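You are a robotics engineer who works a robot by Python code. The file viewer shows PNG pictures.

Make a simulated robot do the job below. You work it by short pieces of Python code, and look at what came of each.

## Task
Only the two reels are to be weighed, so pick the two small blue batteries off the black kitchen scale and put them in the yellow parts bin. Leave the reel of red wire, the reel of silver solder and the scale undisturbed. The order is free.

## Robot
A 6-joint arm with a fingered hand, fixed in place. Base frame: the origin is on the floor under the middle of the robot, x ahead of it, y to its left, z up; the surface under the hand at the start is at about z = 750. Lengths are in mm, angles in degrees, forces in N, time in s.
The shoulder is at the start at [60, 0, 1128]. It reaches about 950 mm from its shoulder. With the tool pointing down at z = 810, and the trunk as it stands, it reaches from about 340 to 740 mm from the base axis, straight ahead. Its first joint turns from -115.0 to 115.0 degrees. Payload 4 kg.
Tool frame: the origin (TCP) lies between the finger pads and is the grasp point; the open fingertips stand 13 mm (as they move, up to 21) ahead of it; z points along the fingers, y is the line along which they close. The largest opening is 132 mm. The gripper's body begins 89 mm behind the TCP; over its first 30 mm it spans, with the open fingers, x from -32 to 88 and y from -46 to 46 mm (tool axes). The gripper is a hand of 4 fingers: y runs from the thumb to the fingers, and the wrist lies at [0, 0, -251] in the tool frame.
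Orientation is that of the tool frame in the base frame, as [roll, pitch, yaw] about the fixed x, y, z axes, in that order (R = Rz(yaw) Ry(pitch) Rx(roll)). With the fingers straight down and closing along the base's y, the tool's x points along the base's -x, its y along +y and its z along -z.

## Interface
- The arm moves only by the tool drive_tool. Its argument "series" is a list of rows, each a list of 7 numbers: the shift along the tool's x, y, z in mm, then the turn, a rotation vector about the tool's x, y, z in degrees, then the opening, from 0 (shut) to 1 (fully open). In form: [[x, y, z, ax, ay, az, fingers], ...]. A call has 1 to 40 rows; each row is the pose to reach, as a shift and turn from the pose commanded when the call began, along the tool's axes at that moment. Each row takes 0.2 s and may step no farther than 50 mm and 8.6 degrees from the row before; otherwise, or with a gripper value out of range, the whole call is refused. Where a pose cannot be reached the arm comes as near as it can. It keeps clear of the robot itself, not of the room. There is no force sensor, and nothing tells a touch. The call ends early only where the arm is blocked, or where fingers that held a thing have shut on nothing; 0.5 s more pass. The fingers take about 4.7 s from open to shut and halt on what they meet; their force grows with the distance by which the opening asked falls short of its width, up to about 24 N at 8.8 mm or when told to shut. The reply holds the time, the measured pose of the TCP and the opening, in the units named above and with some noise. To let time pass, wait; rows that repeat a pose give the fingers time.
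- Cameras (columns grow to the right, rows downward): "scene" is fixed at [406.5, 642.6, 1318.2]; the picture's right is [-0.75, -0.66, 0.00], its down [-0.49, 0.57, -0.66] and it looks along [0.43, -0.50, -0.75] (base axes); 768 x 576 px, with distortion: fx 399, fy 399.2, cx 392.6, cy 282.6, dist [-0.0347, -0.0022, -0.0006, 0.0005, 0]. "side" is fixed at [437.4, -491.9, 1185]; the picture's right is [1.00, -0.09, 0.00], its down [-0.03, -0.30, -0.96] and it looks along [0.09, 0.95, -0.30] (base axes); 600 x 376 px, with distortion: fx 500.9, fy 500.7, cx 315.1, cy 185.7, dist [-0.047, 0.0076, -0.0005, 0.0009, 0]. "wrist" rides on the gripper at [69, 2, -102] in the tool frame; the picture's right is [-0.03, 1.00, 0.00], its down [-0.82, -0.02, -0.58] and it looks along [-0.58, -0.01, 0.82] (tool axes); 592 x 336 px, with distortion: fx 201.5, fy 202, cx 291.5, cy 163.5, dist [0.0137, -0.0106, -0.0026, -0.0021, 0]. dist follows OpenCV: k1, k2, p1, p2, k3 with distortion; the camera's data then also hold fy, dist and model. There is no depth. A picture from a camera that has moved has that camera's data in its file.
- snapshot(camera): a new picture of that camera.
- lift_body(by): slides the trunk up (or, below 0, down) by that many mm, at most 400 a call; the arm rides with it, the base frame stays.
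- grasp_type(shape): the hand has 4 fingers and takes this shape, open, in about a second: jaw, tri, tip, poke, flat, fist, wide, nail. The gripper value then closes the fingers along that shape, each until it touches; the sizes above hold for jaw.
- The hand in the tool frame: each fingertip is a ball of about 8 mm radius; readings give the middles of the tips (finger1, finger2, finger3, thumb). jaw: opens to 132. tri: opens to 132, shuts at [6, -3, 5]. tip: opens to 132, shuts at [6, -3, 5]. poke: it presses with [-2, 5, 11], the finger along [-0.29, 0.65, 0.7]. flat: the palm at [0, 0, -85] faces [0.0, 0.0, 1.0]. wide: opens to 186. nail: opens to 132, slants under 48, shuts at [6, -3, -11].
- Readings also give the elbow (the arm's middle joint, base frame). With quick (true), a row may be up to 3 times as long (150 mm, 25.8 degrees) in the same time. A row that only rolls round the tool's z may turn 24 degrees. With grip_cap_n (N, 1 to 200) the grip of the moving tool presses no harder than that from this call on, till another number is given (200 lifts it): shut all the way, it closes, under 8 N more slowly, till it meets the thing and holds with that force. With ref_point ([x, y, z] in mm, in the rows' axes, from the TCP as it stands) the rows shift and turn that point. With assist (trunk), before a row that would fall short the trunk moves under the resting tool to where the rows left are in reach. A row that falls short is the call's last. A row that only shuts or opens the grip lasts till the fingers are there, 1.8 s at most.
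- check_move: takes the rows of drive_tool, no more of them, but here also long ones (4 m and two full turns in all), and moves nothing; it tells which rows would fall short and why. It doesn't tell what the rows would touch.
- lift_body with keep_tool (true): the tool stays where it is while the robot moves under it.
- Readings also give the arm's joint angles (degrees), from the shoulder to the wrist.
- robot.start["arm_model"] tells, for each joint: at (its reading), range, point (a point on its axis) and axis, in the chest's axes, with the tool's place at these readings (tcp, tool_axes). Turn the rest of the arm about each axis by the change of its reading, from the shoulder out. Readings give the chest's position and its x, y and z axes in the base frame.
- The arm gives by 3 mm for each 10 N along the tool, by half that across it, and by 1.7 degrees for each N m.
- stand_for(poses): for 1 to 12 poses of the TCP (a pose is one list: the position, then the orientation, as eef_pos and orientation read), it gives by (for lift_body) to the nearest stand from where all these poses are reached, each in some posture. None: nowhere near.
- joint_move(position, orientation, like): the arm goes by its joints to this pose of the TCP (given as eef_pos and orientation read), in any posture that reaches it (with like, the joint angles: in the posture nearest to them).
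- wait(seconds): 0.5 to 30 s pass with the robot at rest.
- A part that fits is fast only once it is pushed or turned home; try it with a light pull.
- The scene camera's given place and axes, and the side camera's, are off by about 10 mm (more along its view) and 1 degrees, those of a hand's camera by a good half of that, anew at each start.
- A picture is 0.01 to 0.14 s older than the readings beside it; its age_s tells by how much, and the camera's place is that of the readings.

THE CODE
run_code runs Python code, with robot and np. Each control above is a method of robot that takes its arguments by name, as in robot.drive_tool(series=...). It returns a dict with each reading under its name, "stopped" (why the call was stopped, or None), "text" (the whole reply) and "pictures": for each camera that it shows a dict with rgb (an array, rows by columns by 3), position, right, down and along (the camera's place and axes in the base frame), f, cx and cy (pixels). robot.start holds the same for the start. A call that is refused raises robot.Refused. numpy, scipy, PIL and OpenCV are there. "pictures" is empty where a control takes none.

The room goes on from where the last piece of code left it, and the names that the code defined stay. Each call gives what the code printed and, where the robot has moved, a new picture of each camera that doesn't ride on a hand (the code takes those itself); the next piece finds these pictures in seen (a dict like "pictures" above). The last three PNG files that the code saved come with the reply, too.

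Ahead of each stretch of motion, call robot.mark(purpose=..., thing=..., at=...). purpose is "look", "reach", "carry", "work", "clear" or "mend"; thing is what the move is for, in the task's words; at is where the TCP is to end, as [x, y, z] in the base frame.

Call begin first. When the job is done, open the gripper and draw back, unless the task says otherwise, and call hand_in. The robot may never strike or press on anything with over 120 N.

Request:
begin()

```text
The code runs in /workdir/runs/start0.
time_s: 0.0
eef_pos: [401.3, 268.6, 1069.1]
orientation: [-180.0, 0.0, -180.0]
width: 132.1
shape: jaw
fingertips: [[17.7, 74.8, 5.8], [-18.3, 74.0, 4.8], [-18.4, -74.2, 5.2], [18.0, -73.8, 4.8]]
joint angles: [-38.2, 21.3, 0.0, 107.1, 0.0, 51.6, -51.8]
elbow: [201.2, 111.0, 1476.4]
trunk travel left (down, up): [-835.0, 155.0]
chest position: [0.9, 0.3, 1128.4]
chest axes: [[1.0, 0.0, 0.0], [0.0, 1.0, 0.0], [0.0, 0.0, 1.0]]
at 0 s; pictures: scene, side
```

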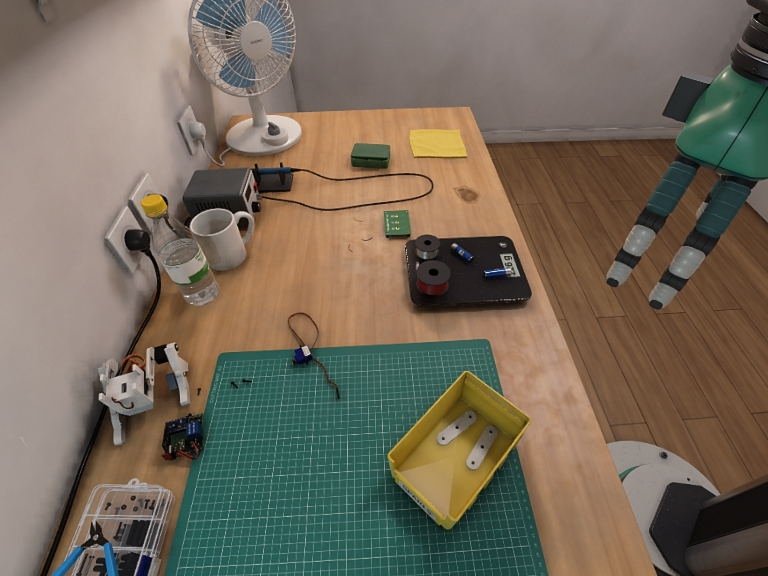

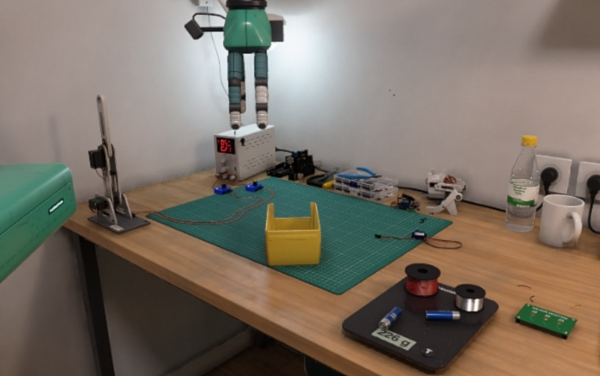

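```python
import cv2, os
from PIL import Image
print(os.getcwd())
st=robot.start
print({k:v for k,v in st.items() if k not in('pictures',)})
for k,p in st['pictures'].items():
    print(k,{a:b for a,b in p.items() if a!='rgb'})
def crop(p,box,s,name):
    im=Image.fromarray(np.asarray(p['rgb']).astype(np.uint8)).crop(box)
    im=im.resize((im.width*s,im.height*s),Image.BICUBIC); im.save(name)
crop(st['pictures']['scene'],(395,220,545,320),7,'a.png')
crop(st['pictures']['side'],(335,250,510,376),6,'b.png')
r=robot.snapshot(camera='wrist')
w0=r['pictures']['wrist']
print({a:b for a,b in w0.items() if a!='rgb'})
crop(w0,(0,0,592,336),2,'c.png')
```

```text
/workdir/runs/start0
{'stopped': None, 'text': 'time_s: 0.0\neef_pos: [401.3, 268.6, 1069.1]\norientation: [-180.0, 0.0, -180.0]\nwidth: 132.1\nshape: jaw\nfingertips: [[17.7, 74.8, 5.8], [-18.3, 74.0, 4.8], [-18.4, -74.2, 5.2], [18.0, -73.8, 4.8]]\njoint angles: [-38.2, 21.3, 0.0, 107.1, 0.0, 51.6, -51.8]\nelbow: [201.2, 111.0, 1476.4]\ntrunk travel left (down, up): [-835.0, 155.0]\nchest position: [0.9, 0.3, 1128.4]\nchest axes: [[1.0, 0.0, 0.0], [0.0, 1.0, 0.0], [0.0, 0.0, 1.0]]', 'time_s': 0.0, 'eef_pos': [401.3, 268.6, 1069.1], 'orientation': [-180.0, 0.0, -180.0], 'width': 132.1, 'shape': 'jaw', 'fingertips': [[17.7, 74.8, 5.8], [-18.3, 74.0, 4.8], [-18.4, -74.2, 5.2], [18.0, -73.8, 4.8]], 'joint angles': [-38.2, 21.3, 0.0, 107.1, 0.0, 51.6, -51.8], 'elbow': [201.2, 111.0, 1476.4], 'trunk travel left (down, up)': [-835.0, 155.0], 'chest position': [0.9, 0.3, 1128.4], 'chest axes': [[1.0, 0.0, 0.0], [0.0, 1.0, 0.0], [0.0, 0.0, 1.0]], 'arm_model': {'at': [-38.2, 21.28, 0.0, 107.12, -0.01, 51.61, -51.79], 'range': [[-112.0, 112.0], [-18.0, 155.0], [0.0, 0.0], [2.0, 147.0], [-164.0, 164.0], [-115.0, 115.0], [-172.0, 172.0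]], 'point': [[60.0, 0.0, -100.0], [60.0, 0.0, 0.0], [93.4, 26.2, 109.0], [198.5, 109.0, 349.7], [275.8, 169.8, 319.3], [401.5, 268.8, 192.6], [401.5, 268.8, 122.6]], 'axis': [[0.0, 0.0, -1.0], [-0.6185, 0.7858, 0.0], [0.0, 0.0, 0.0], [-0.6185, 0.7858, 0.0], [0.6159, 0.4847, -0.621], [-0.6185, 0.7858, -0.0001], [0.0, -0.0001, -1.0]], 'slides': [False, False, False, False, False, False, False], 'tcp': [401.5, 268.8, -58.8], 'tool_axes': [[-1.0, 0.0, 0.0], [0.0, 1.0, -0.0001], [0.0, -0.0001, -1.0]]}}
scene {'position': array([ 406.5,  642.6, 1318.2]), 'right': array([-0.7523, -0.6589,  0.    ]), 'down': array([-0.4949,  0.5651, -0.6601]), 'along': array([ 0.4349, -0.4966, -0.7512]), 'f': 399.0, 'cx': 392.6, 'cy': 282.6, 'fy': 399.2, 'dist': array([-0.0347, -0.0022, -0.0006,  0.0005,  0.    ]), 'model': 'radial', 'age_s': 0.027}
wrist {'position': array([ 331.9,  270.2, 1171.4]), 'right': array([ 2.540e-02,  9.997e-01, -5.000e-04]), 'down': array([ 0.8159, -0.0204,  0.5778]), 'along': array([ 0.5776, -0.0151, -0.8162]), 'f': 201.5, 'cx': 291.5, 'cy': 163.5, 'fy': 202.0, 'dist': array([ 0.0137, -0.0106, -0.0026, -0.0021,  0.    ]), 'model': 'radial', 'age_s': 0.03}
side {'position': array([ 437.4, -491.9, 1185. ]), 'right': array([ 0.9956, -0.0941,  0.    ]), 'down': array([-0.0279, -0.2951, -0.9551]), 'along': array([ 0.0898,  0.9508, -0.2964]), 'f': 500.9, 'cx': 315.1, 'cy': 185.7, 'fy': 500.7, 'dist': array([-0.047 ,  0.0076, -0.0005,  0.0009,  0.    ]), 'model': 'radial', 'age_s': 0.049}
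{'position': array([ 331.9,  270.2, 1171.4]), 'right': array([ 2.540e-02,  9.997e-01, -5.000e-04]), 'down': array([ 0.8159, -0.0204,  0.5778]), 'along': array([ 0.5776, -0.0151, -0.8162]), 'f': 201.5, 'cx': 291.5, 'cy': 163.5, 'fy': 202.0, 'dist': array([ 0.0137, -0.0106, -0.0026, -0.0021,  0.    ]), 'model': 'radial', 'age_s': 0.03}
at 0 s; pictures: a.png, b.png, c.png
```

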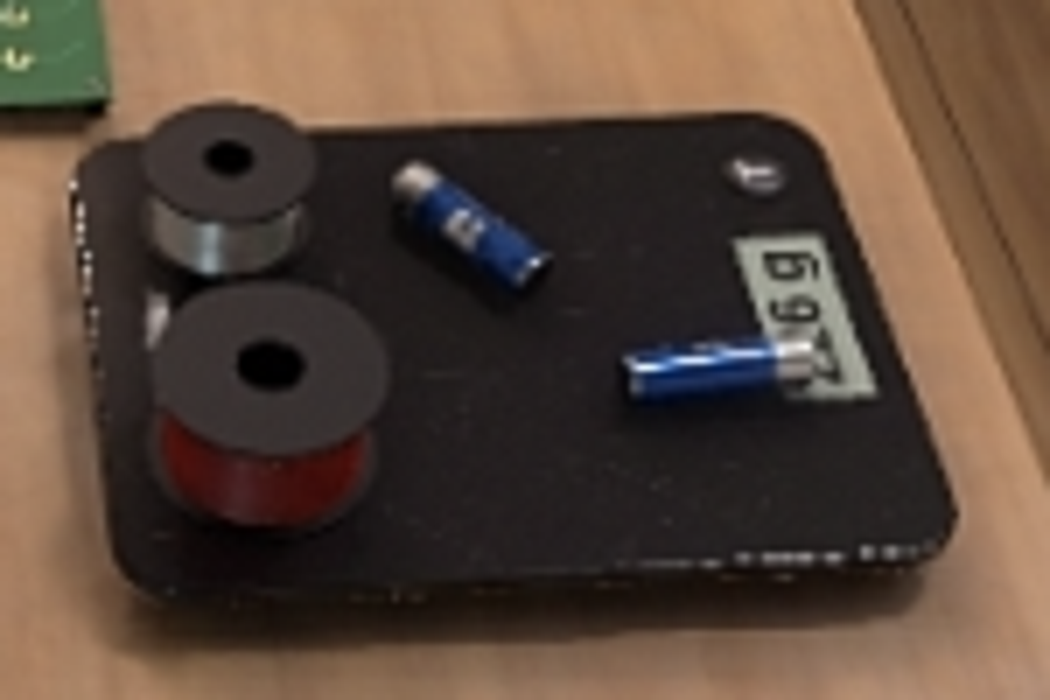

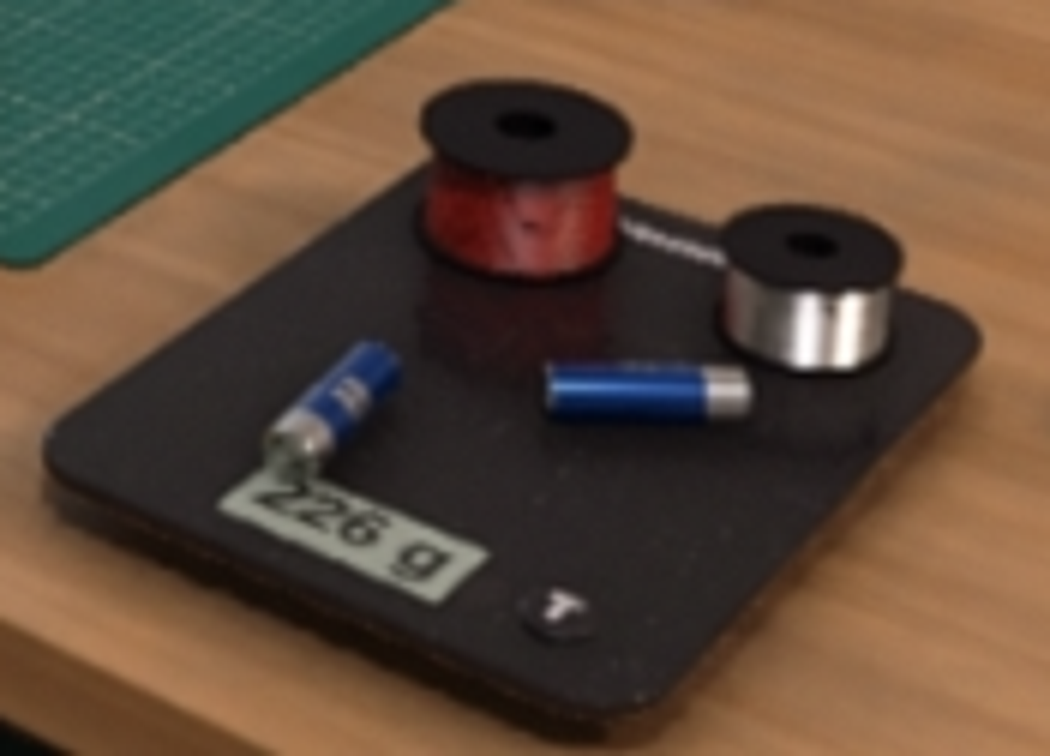

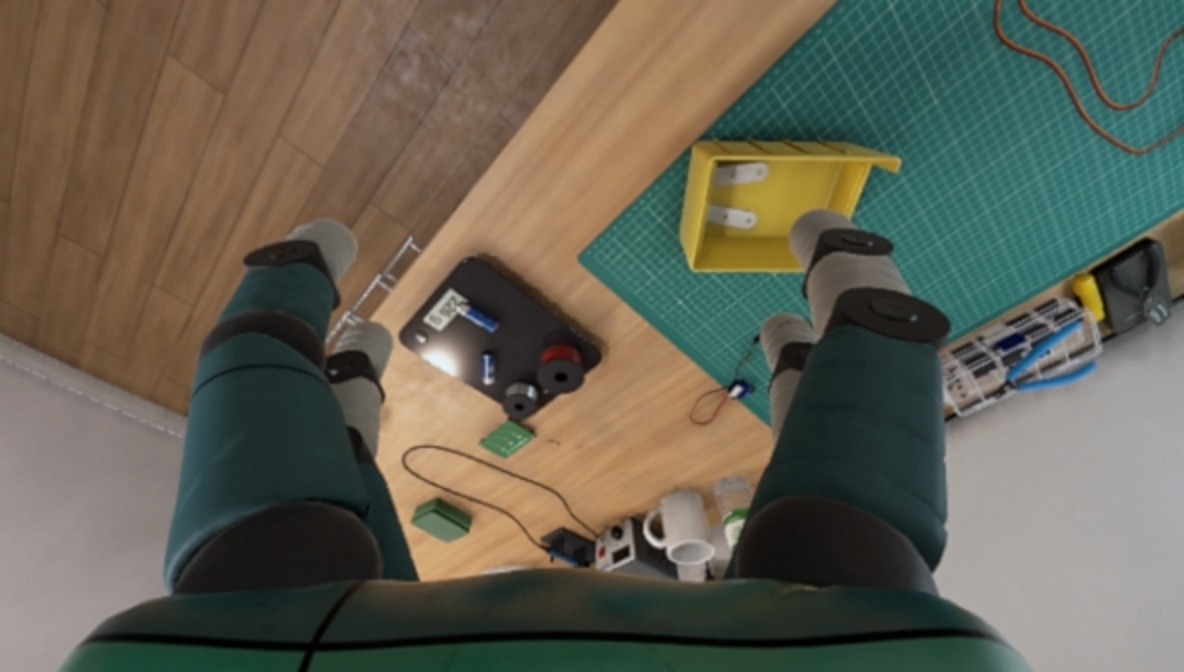

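```python
from scipy.spatial.transform import Rotation as Rot
from scipy.optimize import least_squares
S0=st['pictures']['scene']; D0=st['pictures']['side']
def KD(p):
    return np.array([[p['f'],0,p['cx']],[0,p.get('fy',p['f']),p['cy']],[0,0,1.]]),np.array(p['dist'],float)
def Rc(p):
    M=np.array([p['right'],p['down'],p['along']],float).T
    u,_,v=np.linalg.svd(M); return u@v
def ray(p,uv):
    K,d=KD(p); x=cv2.undistortPoints(np.array([[uv]],float),K,d)[0,0]
    v=Rc(p)@np.array([x[0],x[1],1]); return np.array(p['position'],float),v/np.linalg.norm(v)
def proj(p,X):
    K,d=KD(p); X=np.atleast_2d(np.array(X,float)); Y=(X-np.array(p['position']))@Rc(p)
    return cv2.projectPoints(Y,np.zeros(3),np.zeros(3),K,d)[0][:,0]
def onz(p,uv,z):
    o,v=ray(p,uv); return o+v*(z-o[2])/v[2]
def tri(obs):
    A=np.zeros((3,3));b=np.zeros(3);rs=[ray(p,uv) for p,uv in obs]
    for o,v in rs:
        M=np.eye(3)-np.outer(v,v);A+=M;b+=M@o
    X=np.linalg.solve(A,b)
    return X.round(1),[round(float(np.linalg.norm(np.cross(X-o,v))),1) for o,v in rs]
def un(box,s,x,y): return (box[0]+(x+.5)/s-.5,box[1]+(y+.5)/s-.5)
A=lambda x,y:un((395,220),7,x,y); B=lambda x,y:un((335,250),6,x,y); C=lambda x,y:un((0,0),2,x,y)
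pts={'red':(A(271,364),B(526,124),C(562,376)),'silver':(A(228,158),B(812,244),C(519,406)),
'T':(A(756,171),B(560,604),C(421,338)),'bA':(A(720,367),B(333,405),C(478,317)),'bB':(A(470,224),B(648,391),C(488,368))}
for k,(a,b,c) in pts.items():
    print(k,tri([(S0,a),(D0,b)]),tri([(S0,a),(D0,b),(w0,c)]))
crop(w0,(190,115,315,235),8,'a.png')
crop(S0,(375,355,545,540),5,'b.png')
crop(D0,(245,185,345,280),9,'c.png')
```

```text
red (array([676.2, 232.9, 804.2]), [7.9, 7.9]) (array([674.2, 233.7, 801.5]), [5.1, 11.0, 6.3])
silver (array([735.3, 172.8, 796.6]), [7.5, 7.5]) (array([733.5, 172.9, 793.9]), [4.5, 10.5, 6.2])
T (array([632.7,  59.6, 775.6]), [8.4, 8.4]) (array([631. ,  60.4, 773.4]), [6.1, 10.9, 5.2])
bA (array([599.1, 137.4, 780.5]), [8.8, 8.8]) (array([597.4, 138.2, 778.7]), [6.7, 11.1, 4.7])
bB (array([679.1, 135.3, 780.1]), [8.0, 8.0]) (array([677.6, 136.3, 777.9]), [5.8, 10.4, 5.1])
at 0 s; pictures: a.png, b.png, c.png
```

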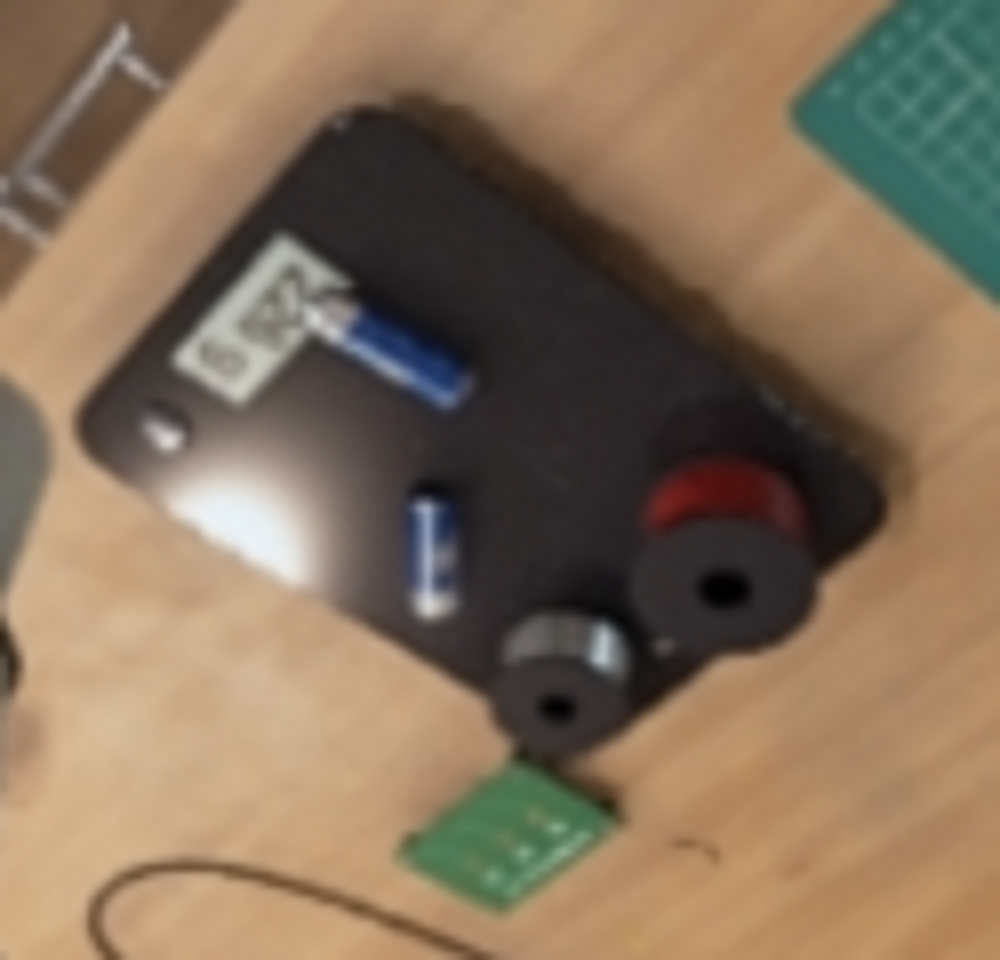

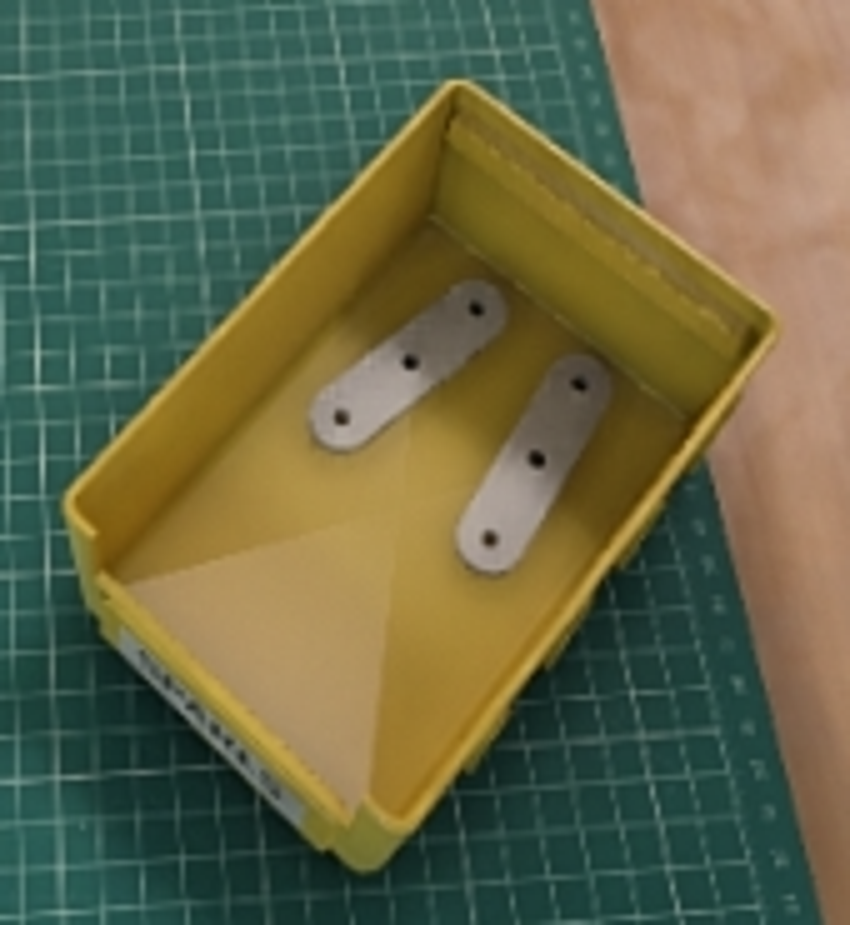

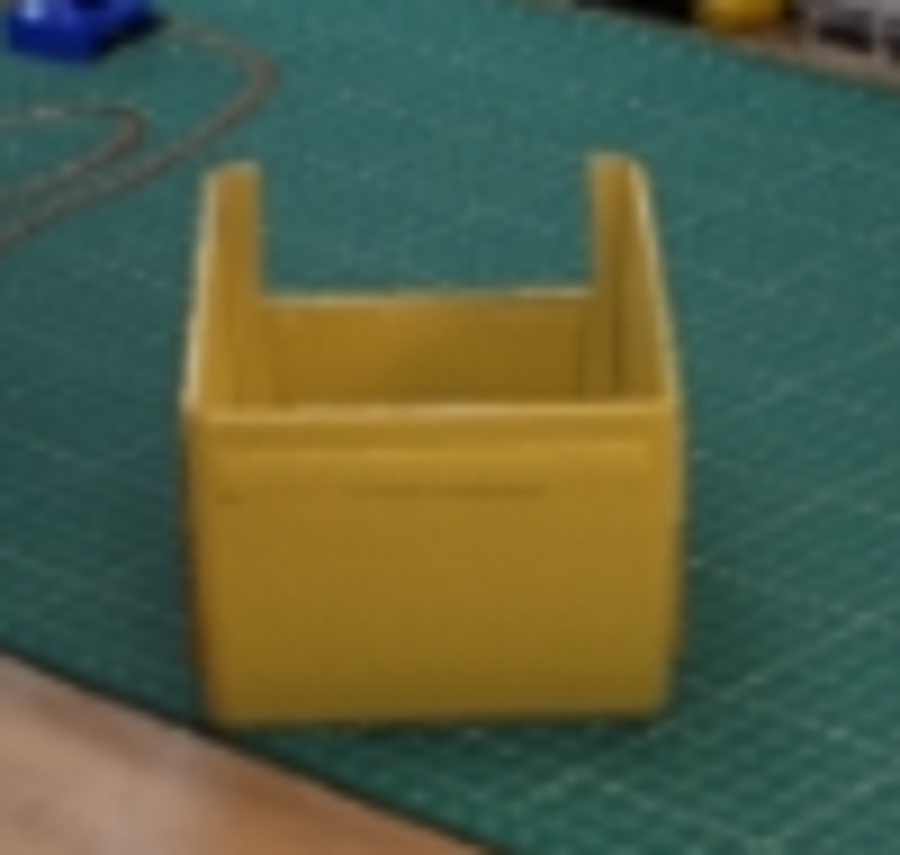

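```python
from PIL import ImageDraw
def Rt(r): return Rot.from_euler('xyz',r['orientation'],degrees=True).as_matrix()
def tips(r): return np.array(r['eef_pos'])+np.array(r['fingertips'])@Rt(r).T
def cropm(p,box,s,name,X=None,rad=None,gam=1.0):
    a=np.asarray(p['rgb']).astype(float)/255
    im=Image.fromarray((a**gam*255).astype(np.uint8)).crop(box)
    im=im.resize((im.width*s,im.height*s),Image.BICUBIC); d=ImageDraw.Draw(im)
    if X is not None:
        for i,(x,uv) in enumerate(zip(np.atleast_2d(X),proj(p,X))):
            u=(uv[0]-box[0]+.5)*s-.5; v=(uv[1]-box[1]+.5)*s-.5
            d.line([u-4,v,u+4,v],fill='red');d.line([u,v-4,u,v+4],fill='red'); d.text((u+5,v+3),str(i),fill='red')
            if rad:
                rr=rad*p['f']/((x-p['position'])@p['along'])*s
                d.ellipse([u-rr,v-rr,u+rr,v+rr],outline='red')
    im.save(name)
T0=tips(st);print(T0)
cropm(S0,(590,220,730,325),7,'a.png',T0,8)
cropm(D0,(215,80,285,145),14,'b.png',T0,8)
cropm(w0,(110,60,470,230),4,'c.png',T0,8)
```

```text
[[ 383.6  343.4 1063.3]
 [ 419.6  342.6 1064.3]
 [ 419.7  194.4 1063.9]
 [ 383.3  194.8 1064.3]]
at 0 s; pictures: a.png, b.png, c.png
```

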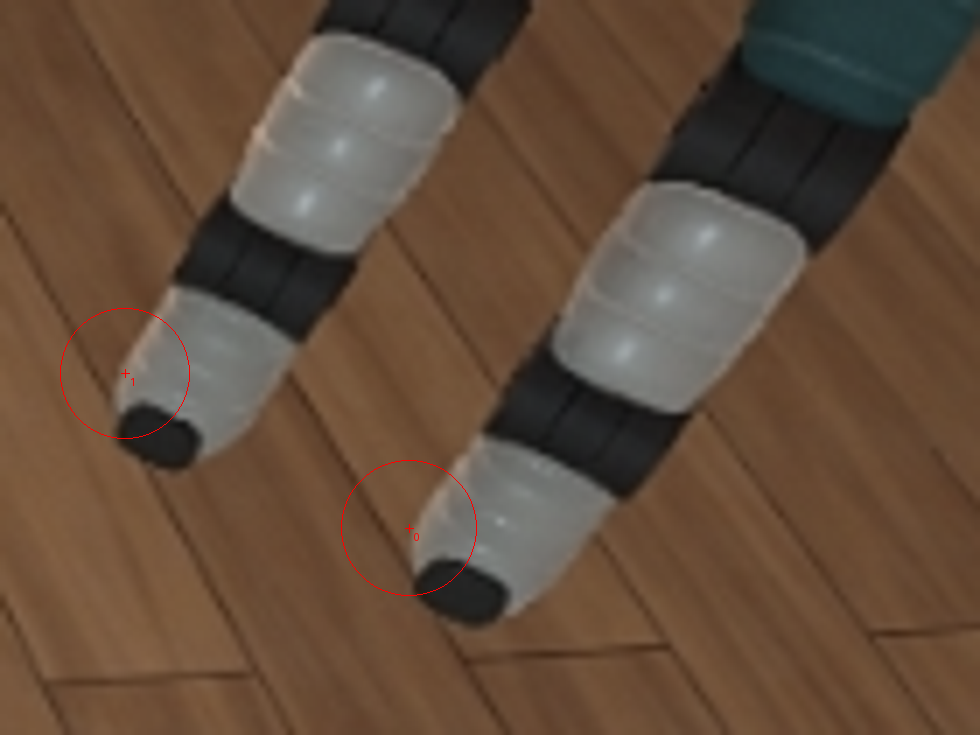

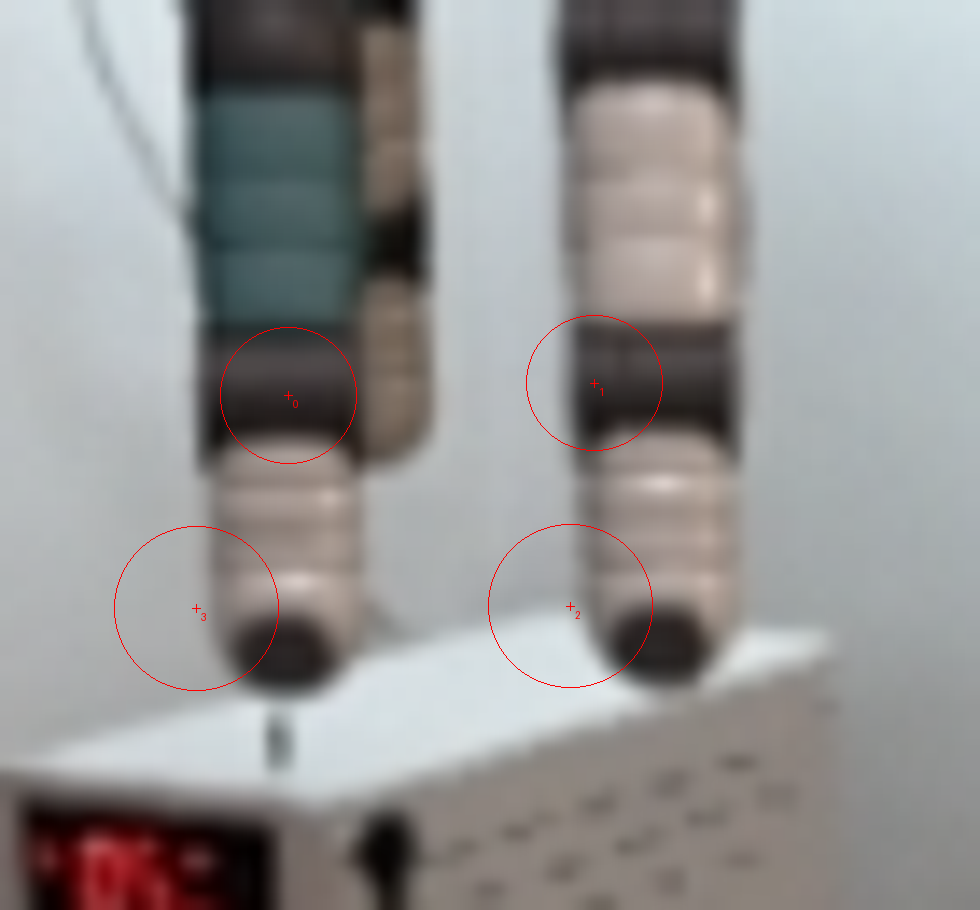

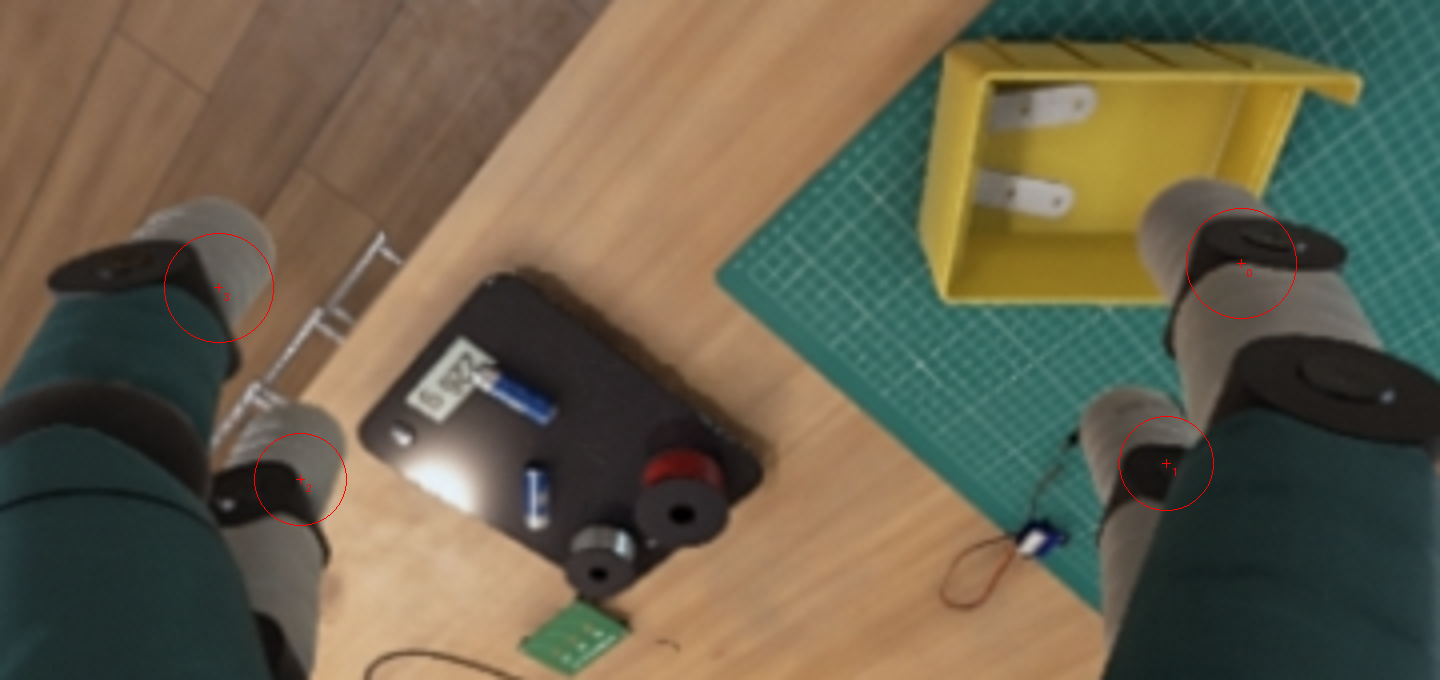

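```python
SF=lambda x,y:un((590,220),7,x,y); DF=lambda x,y:un((215,80),14,x,y); WF=lambda x,y:un((110,60),4,x,y)
W8=lambda x,y:un((190,115),8,x,y); SB=lambda x,y:un((375,355),5,x,y); DB=lambda x,y:un((245,185),9,x,y)
views={'S':('scene',S0),'D':('side',D0),'w0':('wrist',w0)}
known=[('S',T0[1],SF(180,400),1.5),('S',T0[0],SF(480,553),1.5),('D',T0[3],DF(285,618),.8),('D',T0[2],DF(662,612),.8),('D',T0[0],DF(365,402),1),
('w0',T0[3],WF(213,253),2),('w0',T0[2],WF(297,450),2),('w0',T0[0],WF(1202,233),2),('w0',T0[1],WF(1132,433),2)]
L={'red':{'S':A(271,364),'D':B(526,124),'w0':W8(723,588)},
'silver':{'S':A(228,158),'D':B(812,244),'w0':W8(557,708)},
'T':{'S':A(756,171),'D':B(560,604),'w0':W8(164,432)},
'd1':{'S':A(732,238),'D':B(491,549),'w0':W8(241,407)},
'd2':{'S':A(820,234),'D':B(438,604),'w0':W8(171,360)},
'd3':{'S':A(879,396),'D':B(218,503),'w0':W8(282,231)},
'bin1':{'S':SB(456,84),'D':DB(675,405),'w0':WF(946,300)},
'bin2':{'S':SB(775,322),'D':DB(190,410),'w0':WF(986,76)},
'bin3':{'S':SB(398,833),'D':DB(212,168),'w0':WF(1358,78)},
'bin4':{'S':SB(68,502),'D':DB(636,158)},
'h1':{'S':SB(341,417),'w0':WF(1056,200)},'h2':{'S':SB(410,362),'w0':WF(1012,193)},
'h3':{'S':SB(489,539),'w0':WF(1078,103)},'h4':{'S':SB(537,459),'w0':WF(1027,108)},
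'mat':{'S':(489,339),'D':B(20,268),'w0':WF(716,276)},
'bA':{'S':A(720,367),'D':B(333,405),'w0':W8(388,348)},'bB':{'S':A(470,224),'D':B(648,391),'w0':W8(433,552)},
'cap':{'S':(152.5,201),'D':(529.5,137)},
'servo':{'S':(305.5,350.5),'D':(419,233),'w0':WF(1031,541)},
}
zpri={'mat':(752,3)}
def corr(p,c):
    R=Rc(p); q=dict(p); R2=R@Rot.from_rotvec(np.radians(c[3:])).as_matrix()
    q['position']=np.array(p['position'])+R@c[:3]; q['right'],q['down'],q['along']=R2.T; return q
ci={'scene':0,'side':1,'wrist':2}
def BA(verbose=True):
    names=list(L); X0=np.array([tri([(views[v][1],uv) for v,uv in L[n].items()])[0] for n in names])
    sig=np.array([[7,7,12,.8,.8,.8],[7,7,12,.8,.8,.8],[4,4,6,.5,.5,.5]])
    def f(x):
        c=x[:18].reshape(3,6);X=x[18:].reshape(-1,3); V={k:corr(p,c[ci[n]]) for k,(n,p) in views.items()}
        o=list((c/sig).ravel())
        for v,P,uv,s in known:o+=list((proj(V[v],P)[0]-uv)/s)
        for n,P in zip(names,X):
            for v,uv in L[n].items(): o+=list((proj(V[v],P)[0]-uv)/.6)
            if n in zpri:o.append((P[2]-zpri[n][0])/zpri[n][1])
        return np.array(o)
    s=least_squares(f,np.r_[np.zeros(18),X0.ravel()],loss='soft_l1',f_scale=2)
    c=s.x[:18].reshape(3,6);X=s.x[18:].reshape(-1,3)
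    sd=np.sqrt(np.diag(np.linalg.inv(s.jac.T@s.jac)))[18:].reshape(-1,3)
    V={k:corr(p,c[ci[n]]) for k,(n,p) in views.items()}
    if verbose:
        print(c.round(2),s.cost)
        for n,P,e in zip(names,X,sd):print(n,P.round(1),e.round(1),{v:round(float(np.linalg.norm(proj(V[v],P)[0]-uv)),1) for v,uv in L[n].items()})
        print([(v,(proj(V[v],P)[0]-uv).round(1)) for v,P,uv,_ in known])
    return c,dict(zip(names,X)),V
cc,P,V=BA()
z=P['bA'][2]
print('A ends',onz(V['S'],A(628,376),z),onz(V['S'],A(815,358),z),onz(V['D'],B(380,360),z),onz(V['D'],B(290,455),z),onz(V['w0'],W8(462,390),z),onz(V['w0'],W8(315,305),z))
z=P['bB'][2]
print('B ends',onz(V['S'],A(535,271),z),onz(V['S'],A(405,177),z),onz(V['D'],B(548,390),z),onz(V['D'],B(750,391),z))
```

```text
[[-2.6  -3.21  3.66 -0.08 -0.41 -0.08]
 [-3.55 -2.23 -5.5  -0.22 -0.42  0.27]
 [ 2.25  4.83 -4.16 -0.21  0.34 -0.02]] 8.526463243821418
red [675.8 237.9 802.7] [3.  2.6 2.6] {'S': 0.1, 'D': 0.1, 'w0': 0.1}
silver [735.7 178.4 794.6] [3.5 2.9 2.9] {'S': 0.2, 'D': 0.1, 'w0': 0.2}
T [633.7  64.2 772.6] [3.1 3.  2.9] {'S': 0.1, 'D': 0.1, 'w0': 0.2}
d1 [625.4  89.6 770.3] [3.  2.9 2.8] {'S': 0.1, 'D': 0.1, 'w0': 0.2}
d2 [608.   71.6 769.5] [3.  2.9 2.8] {'S': 0.1, 'D': 0.1, 'w0': 0.1}
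d3 [565.  115.  769.9] [2.7 2.6 2.7] {'S': 0.2, 'D': 0.4, 'w0': 0.4}
bin1 [516.4 375.3 827.1] [2.1 2.  2.1] {'S': 0.5, 'D': 0.3, 'w0': 0.6}
bin2 [416.  378.3 828.3] [1.7 1.8 2.1] {'S': 0.3, 'D': 0.2, 'w0': 0.3}
bin3 [420.6 533.2 826.8] [2.  2.6 2.5] {'S': 0.1, 'D': 0.3, 'w0': 0.3}
bin4 [521.3 528.5 827.6] [2.3 2.7 2.7] {'S': 0.2, 'D': 0.5}
h1 [494.4 446.  761.2] [2.5 2.5 3.3] {'S': 0.0, 'w0': 0.0}
h2 [489.  421.3 762.8] [2.4 2.4 3.3] {'S': 0.1, 'w0': 0.2}
h3 [444.9 446.2 761.3] [2.3 2.4 3.3] {'S': 0.0, 'w0': 0.0}
h4 [446.7 420.6 762.9] [2.3 2.3 3.2] {'S': 0.2, 'w0': 0.2}
mat [537.1 260.7 753.4] [2.5 2.4 2.4] {'S': 0.6, 'D': 0.3, 'w0': 1.1}
bA [599.3 141.4 778.3] [2.8 2.6 2.6] {'S': 0.2, 'D': 0.1, 'w0': 0.1}
bB [679.8 140.8 777.6] [3.3 2.8 2.9] {'S': 0.2, 'D': 0.1, 'w0': 0.3}
cap [991.5 523.1 962.2] [5.1 3.9 4. ] {'S': 0.1, 'D': 0.1}
servo [743.3 481.1 765. ] [3.8 3.3 3.3] {'S': 0.2, 'D': 0.1, 'w0': 0.2}
[('S', array([ 1. , -0.5])), ('S', array([-0.4,  0.4])), ('D', array([ 0.3, -0.1])), ('D', array([-0.2,  0. ])), ('D', array([ 0.5, -0.2])), ('w0', array([0.2, 0.8])), ('w0', array([-0.7, -0.7])), ('w0', array([0.3, 0.4])), ('w0', array([ 0.7, -0.4]))]
A ends [615.56107509 160.50469657 778.31659264] [581.9480037  122.38343813 778.31659264] [616.14703419 160.88646736 778.31659264] [584.08913461 121.01896611 778.31659264] [615.21713803 160.73922732 778.31659264] [583.95732572 122.57724714 778.31659264]
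B ends [656.08523454 143.72464451 777.59012188] [704.39261505 136.93906756 777.59012188] [654.88481309 143.70838228 777.59012188] [705.04463154 137.69708612 777.59012188]
at 0 s; pictures: none, as the robot has not moved
```

```python
R0=np.diag([-1.,1,-1])
def Ryaw(a): return Rot.from_euler('z',a,degrees=True).as_matrix()@R0
cmd={'p':np.array([401.5,268.8,1069.2]),'yaw':0.,'g':1.0}
def rows_of(poses):
    R=Ryaw(cmd['yaw']);out=[]
    for p,yaw,g in poses:
        d=R.T@(np.array(p,float)-cmd['p']); out.append([*map(float,d),0.,0.,float(-(yaw-cmd['yaw'])),float(g)])
    return out
log=[]
def go(poses,**k):
    r=robot.drive_tool(series=rows_of(poses),**k)
    cmd.update(p=np.array(poses[-1][0],float),yaw=poses[-1][1],g=poses[-1][2]); log.append(r)
    print(r['text']); print('stopped:',r['stopped']); return r
def ease(n):
    t=np.arange(1,n+1)/n; return t*t*(3-2*t)
def bez(cp,n):
    from math import comb
    cp=np.array(cp,float);m=len(cp)-1;u=np.linspace(0,1,400)
    Q=sum(comb(m,i)*((1-u)**(m-i)*u**i)[:,None]*cp[i] for i in range(m+1))
    s=np.r_[0,np.cumsum(np.linalg.norm(np.diff(Q,axis=0),axis=1))];e=ease(n)
    return np.array([np.interp(e*s[-1],s,Q[:,j]) for j in range(3)]).T,e
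print(robot.check_move(series=rows_of([([599.5,141.4,845],50.4,.23),([599.5,141.4,783],50.4,.23),([470,497,870],-2,.1),([470,497,772],-2,.1),([470,497,870],-2,.1),([680,140.7,850],-7.4,.2),([680,140.7,783],-7.4,.2)]))['text'])
hov=np.array([599.5,141.4,840.])
Q,e=bez([cmd['p'],[540,180,1010],hov+[0,0,90],hov],19)
poses=[(q,50.4*min(1,t*1.1),max(.23,1-.77*(i+1)/17)) for i,(q,t) in enumerate(zip(Q,e))]
robot.mark(purpose='reach',thing='small blue battery (the one by the display)',at=[599.5,141.4,788])
r1=go(poses)
w1=robot.snapshot(camera='wrist')['pictures']['wrist']
cropm(corr(w1,cc[2]),(130,40,450,300),4,'a.png',np.r_[tips(r1),[P[k] for k in('bA','bB','T','d1','d2','d3','red','silver')]])
```

```text
every row is in reach
fingertips at the last pose, as now bent (base frame): [[672.0, 216.0, 778.0], [707.0, 212.0, 778.0], [688.0, 65.0, 778.0], [653.0, 70.0, 778.0]]
time_s: 4.3
eef_pos: [599.9, 141.2, 839.4]
orientation: [179.9, 0.0, -129.7]
width: 30.4
shape: jaw
fingertips: [[17.7, 23.4, 4.8], [-18.2, 23.0, 4.7], [-17.7, -23.1, 4.9], [18.2, -22.5, 4.5]]
joint angles: [-14.7, 57.1, 0.0, 85.9, 0.1, 37.0, -125.7]
elbow: [395.2, 89.5, 1310.4]
joints allow a turn about the tool's z of: [290.0, -40.0]
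trunk travel left (down, up): [-835.0, 155.0]
chest position: [0.9, 0.3, 1128.4]
chest axes: [[1.0, 0.0, 0.0], [0.0, 1.0, 0.0], [0.0, 0.0, 1.0]]
stopped: None
at 4 s; pictures: scene, side, a.png
```

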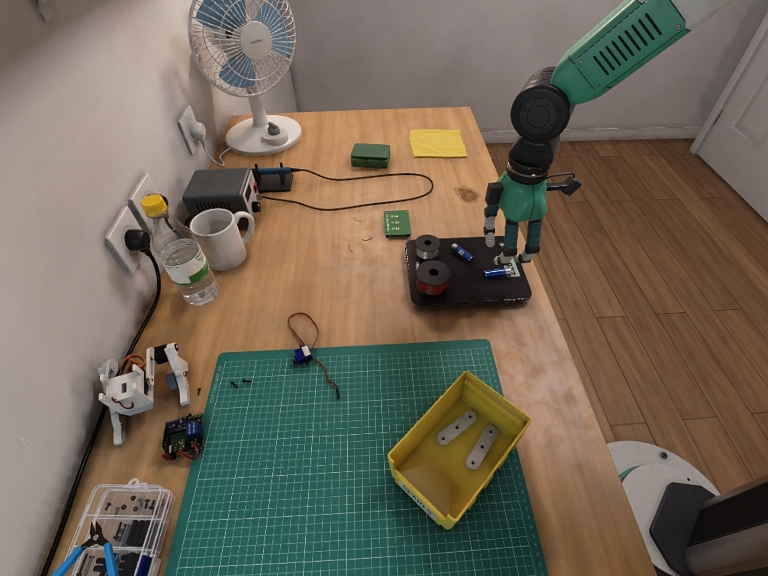

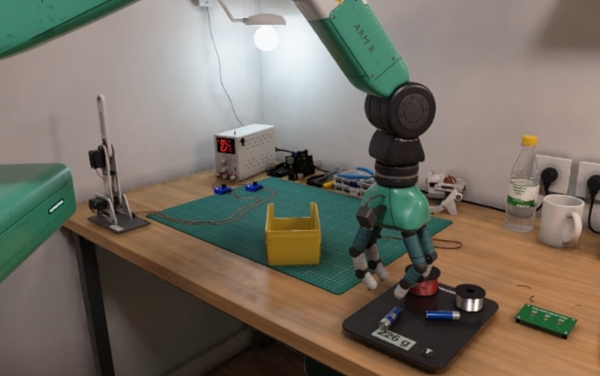

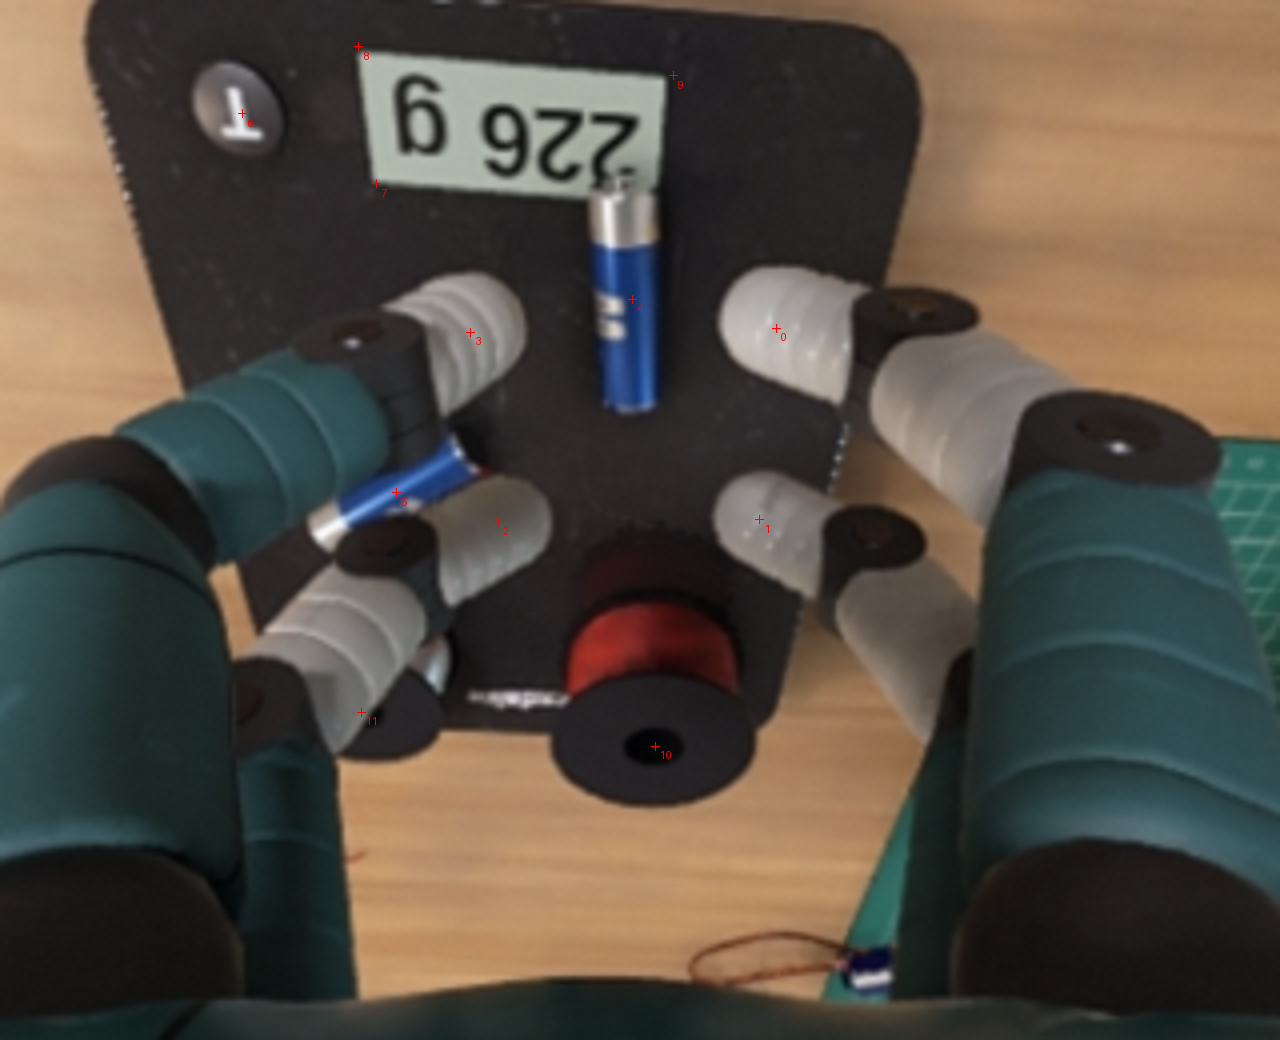

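```python
S1=seen['scene'];D1=seen['side'];T1=tips(r1)
W1=lambda x,y:un((130,40),4,x,y)
views['w1']=('wrist',w1)
L['red']['w1']=W1(654,747);L['T']['w1']=W1(238,113);L['d1']['w1']=W1(375,181);L['d2']['w1']=W1(358,52);L['d3']['w1']=W1(667,77);L['bB']['w1']=W1(394,494)
known+=[('w1',T1[0],W1(777,324),1),('w1',T1[1],W1(760,519),1),('w1',T1[2],W1(505,523),1),('w1',T1[3],W1(470,329),1)]
cc,P,V=BA()
cropm(corr(S1,cc[0]),(465,190,565,290),9,'a.png',T1,8)
cropm(corr(D1,cc[1]),(335,205,465,335),8,'b.png',T1,8)
cropm(V['w1'],(255,75,315,155),12,'c.png')
```

```text
[[-2.18 -3.39  3.01 -0.04 -0.52  0.02]
 [-3.6  -1.35 -7.08 -0.16 -0.38  0.19]
 [ 1.96  4.92 -4.17 -0.28  0.39  0.04]] 11.54553928864278
red [676.7 238.1 802.8] [1.  1.1 1.4] {'S': 0.1, 'D': 0.1, 'w0': 0.2, 'w1': 0.1}
silver [736.9 178.3 794.6] [1.3 1.2 1.9] {'S': 0.2, 'D': 0.1, 'w0': 0.2}
T [634.7  63.6 772.3] [0.9 0.6 1.9] {'S': 0.2, 'D': 0.2, 'w0': 0.2, 'w1': 0.1}
d1 [626.   89.3 769.9] [0.9 0.6 1.9] {'S': 0.4, 'D': 0.3, 'w0': 0.3, 'w1': 0.3}
d2 [609.1  72.  768.9] [0.8 0.6 1.9] {'S': 0.3, 'D': 0.3, 'w0': 0.2, 'w1': 0.2}
d3 [566.3 114.7 769.4] [0.6 0.6 1.8] {'S': 0.3, 'D': 0.3, 'w0': 0.5, 'w1': 0.2}
bin1 [517.2 375.6 827. ] [1.  1.2 1.6] {'S': 0.5, 'D': 0.3, 'w0': 0.6}
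bin2 [416.6 378.5 828.1] [0.9 1.2 1.5] {'S': 0.3, 'D': 0.2, 'w0': 0.3}
bin3 [421.2 533.7 826.8] [1.3 1.7 2. ] {'S': 0.1, 'D': 0.3, 'w0': 0.2}
bin4 [522.1 528.9 827.7] [1.5 1.8 2.2] {'S': 0.2, 'D': 0.5}
h1 [495.2 446.5 761.1] [1.3 1.5 2.8] {'S': 0.0, 'w0': 0.0}
h2 [489.9 421.7 762.6] [1.3 1.4 2.7] {'S': 0.1, 'w0': 0.2}
h3 [445.7 446.6 761.2] [1.2 1.5 2.7] {'S': 0.0, 'w0': 0.0}
h4 [447.5 421.  762.7] [1.2 1.4 2.7] {'S': 0.2, 'w0': 0.2}
mat [538.  260.9 753.1] [0.9 1.3 1.6] {'S': 0.5, 'D': 0.3, 'w0': 1.1}
bA [600.3 141.4 778. ] [0.9 1.  1.7] {'S': 0.2, 'D': 0.1, 'w0': 0.1}
bB [681.  140.8 777.5] [1.1 0.8 1.8] {'S': 0.2, 'D': 0.2, 'w0': 0.2, 'w1': 0.1}
cap [992.9 523.3 963.3] [2.9 2.5 2.2] {'S': 0.1, 'D': 0.1}
servo [744.6 481.5 765.3] [1.9 1.7 2.3] {'S': 0.2, 'D': 0.1, 'w0': 0.2}
[('S', array([ 1.1, -0.4])), ('S', array([-0.3,  0.3])), ('D', array([ 0.3, -0.2])), ('D', array([-0.2,  0. ])), ('D', array([ 0.5, -0.1])), ('w0', array([0.4, 0.5])), ('w0', array([-0.5, -1. ])), ('w0', array([ 0.5, -0.1])), ('w0', array([ 0.9, -0.9])), ('w1', array([0.1, 0.7])), ('w1', array([ 0.1, -0.3])), ('w1', array([-1.4, -0.7])), ('w1', array([0.4, 0.5]))]
at 4 s; pictures: a.png, b.png, c.png
```

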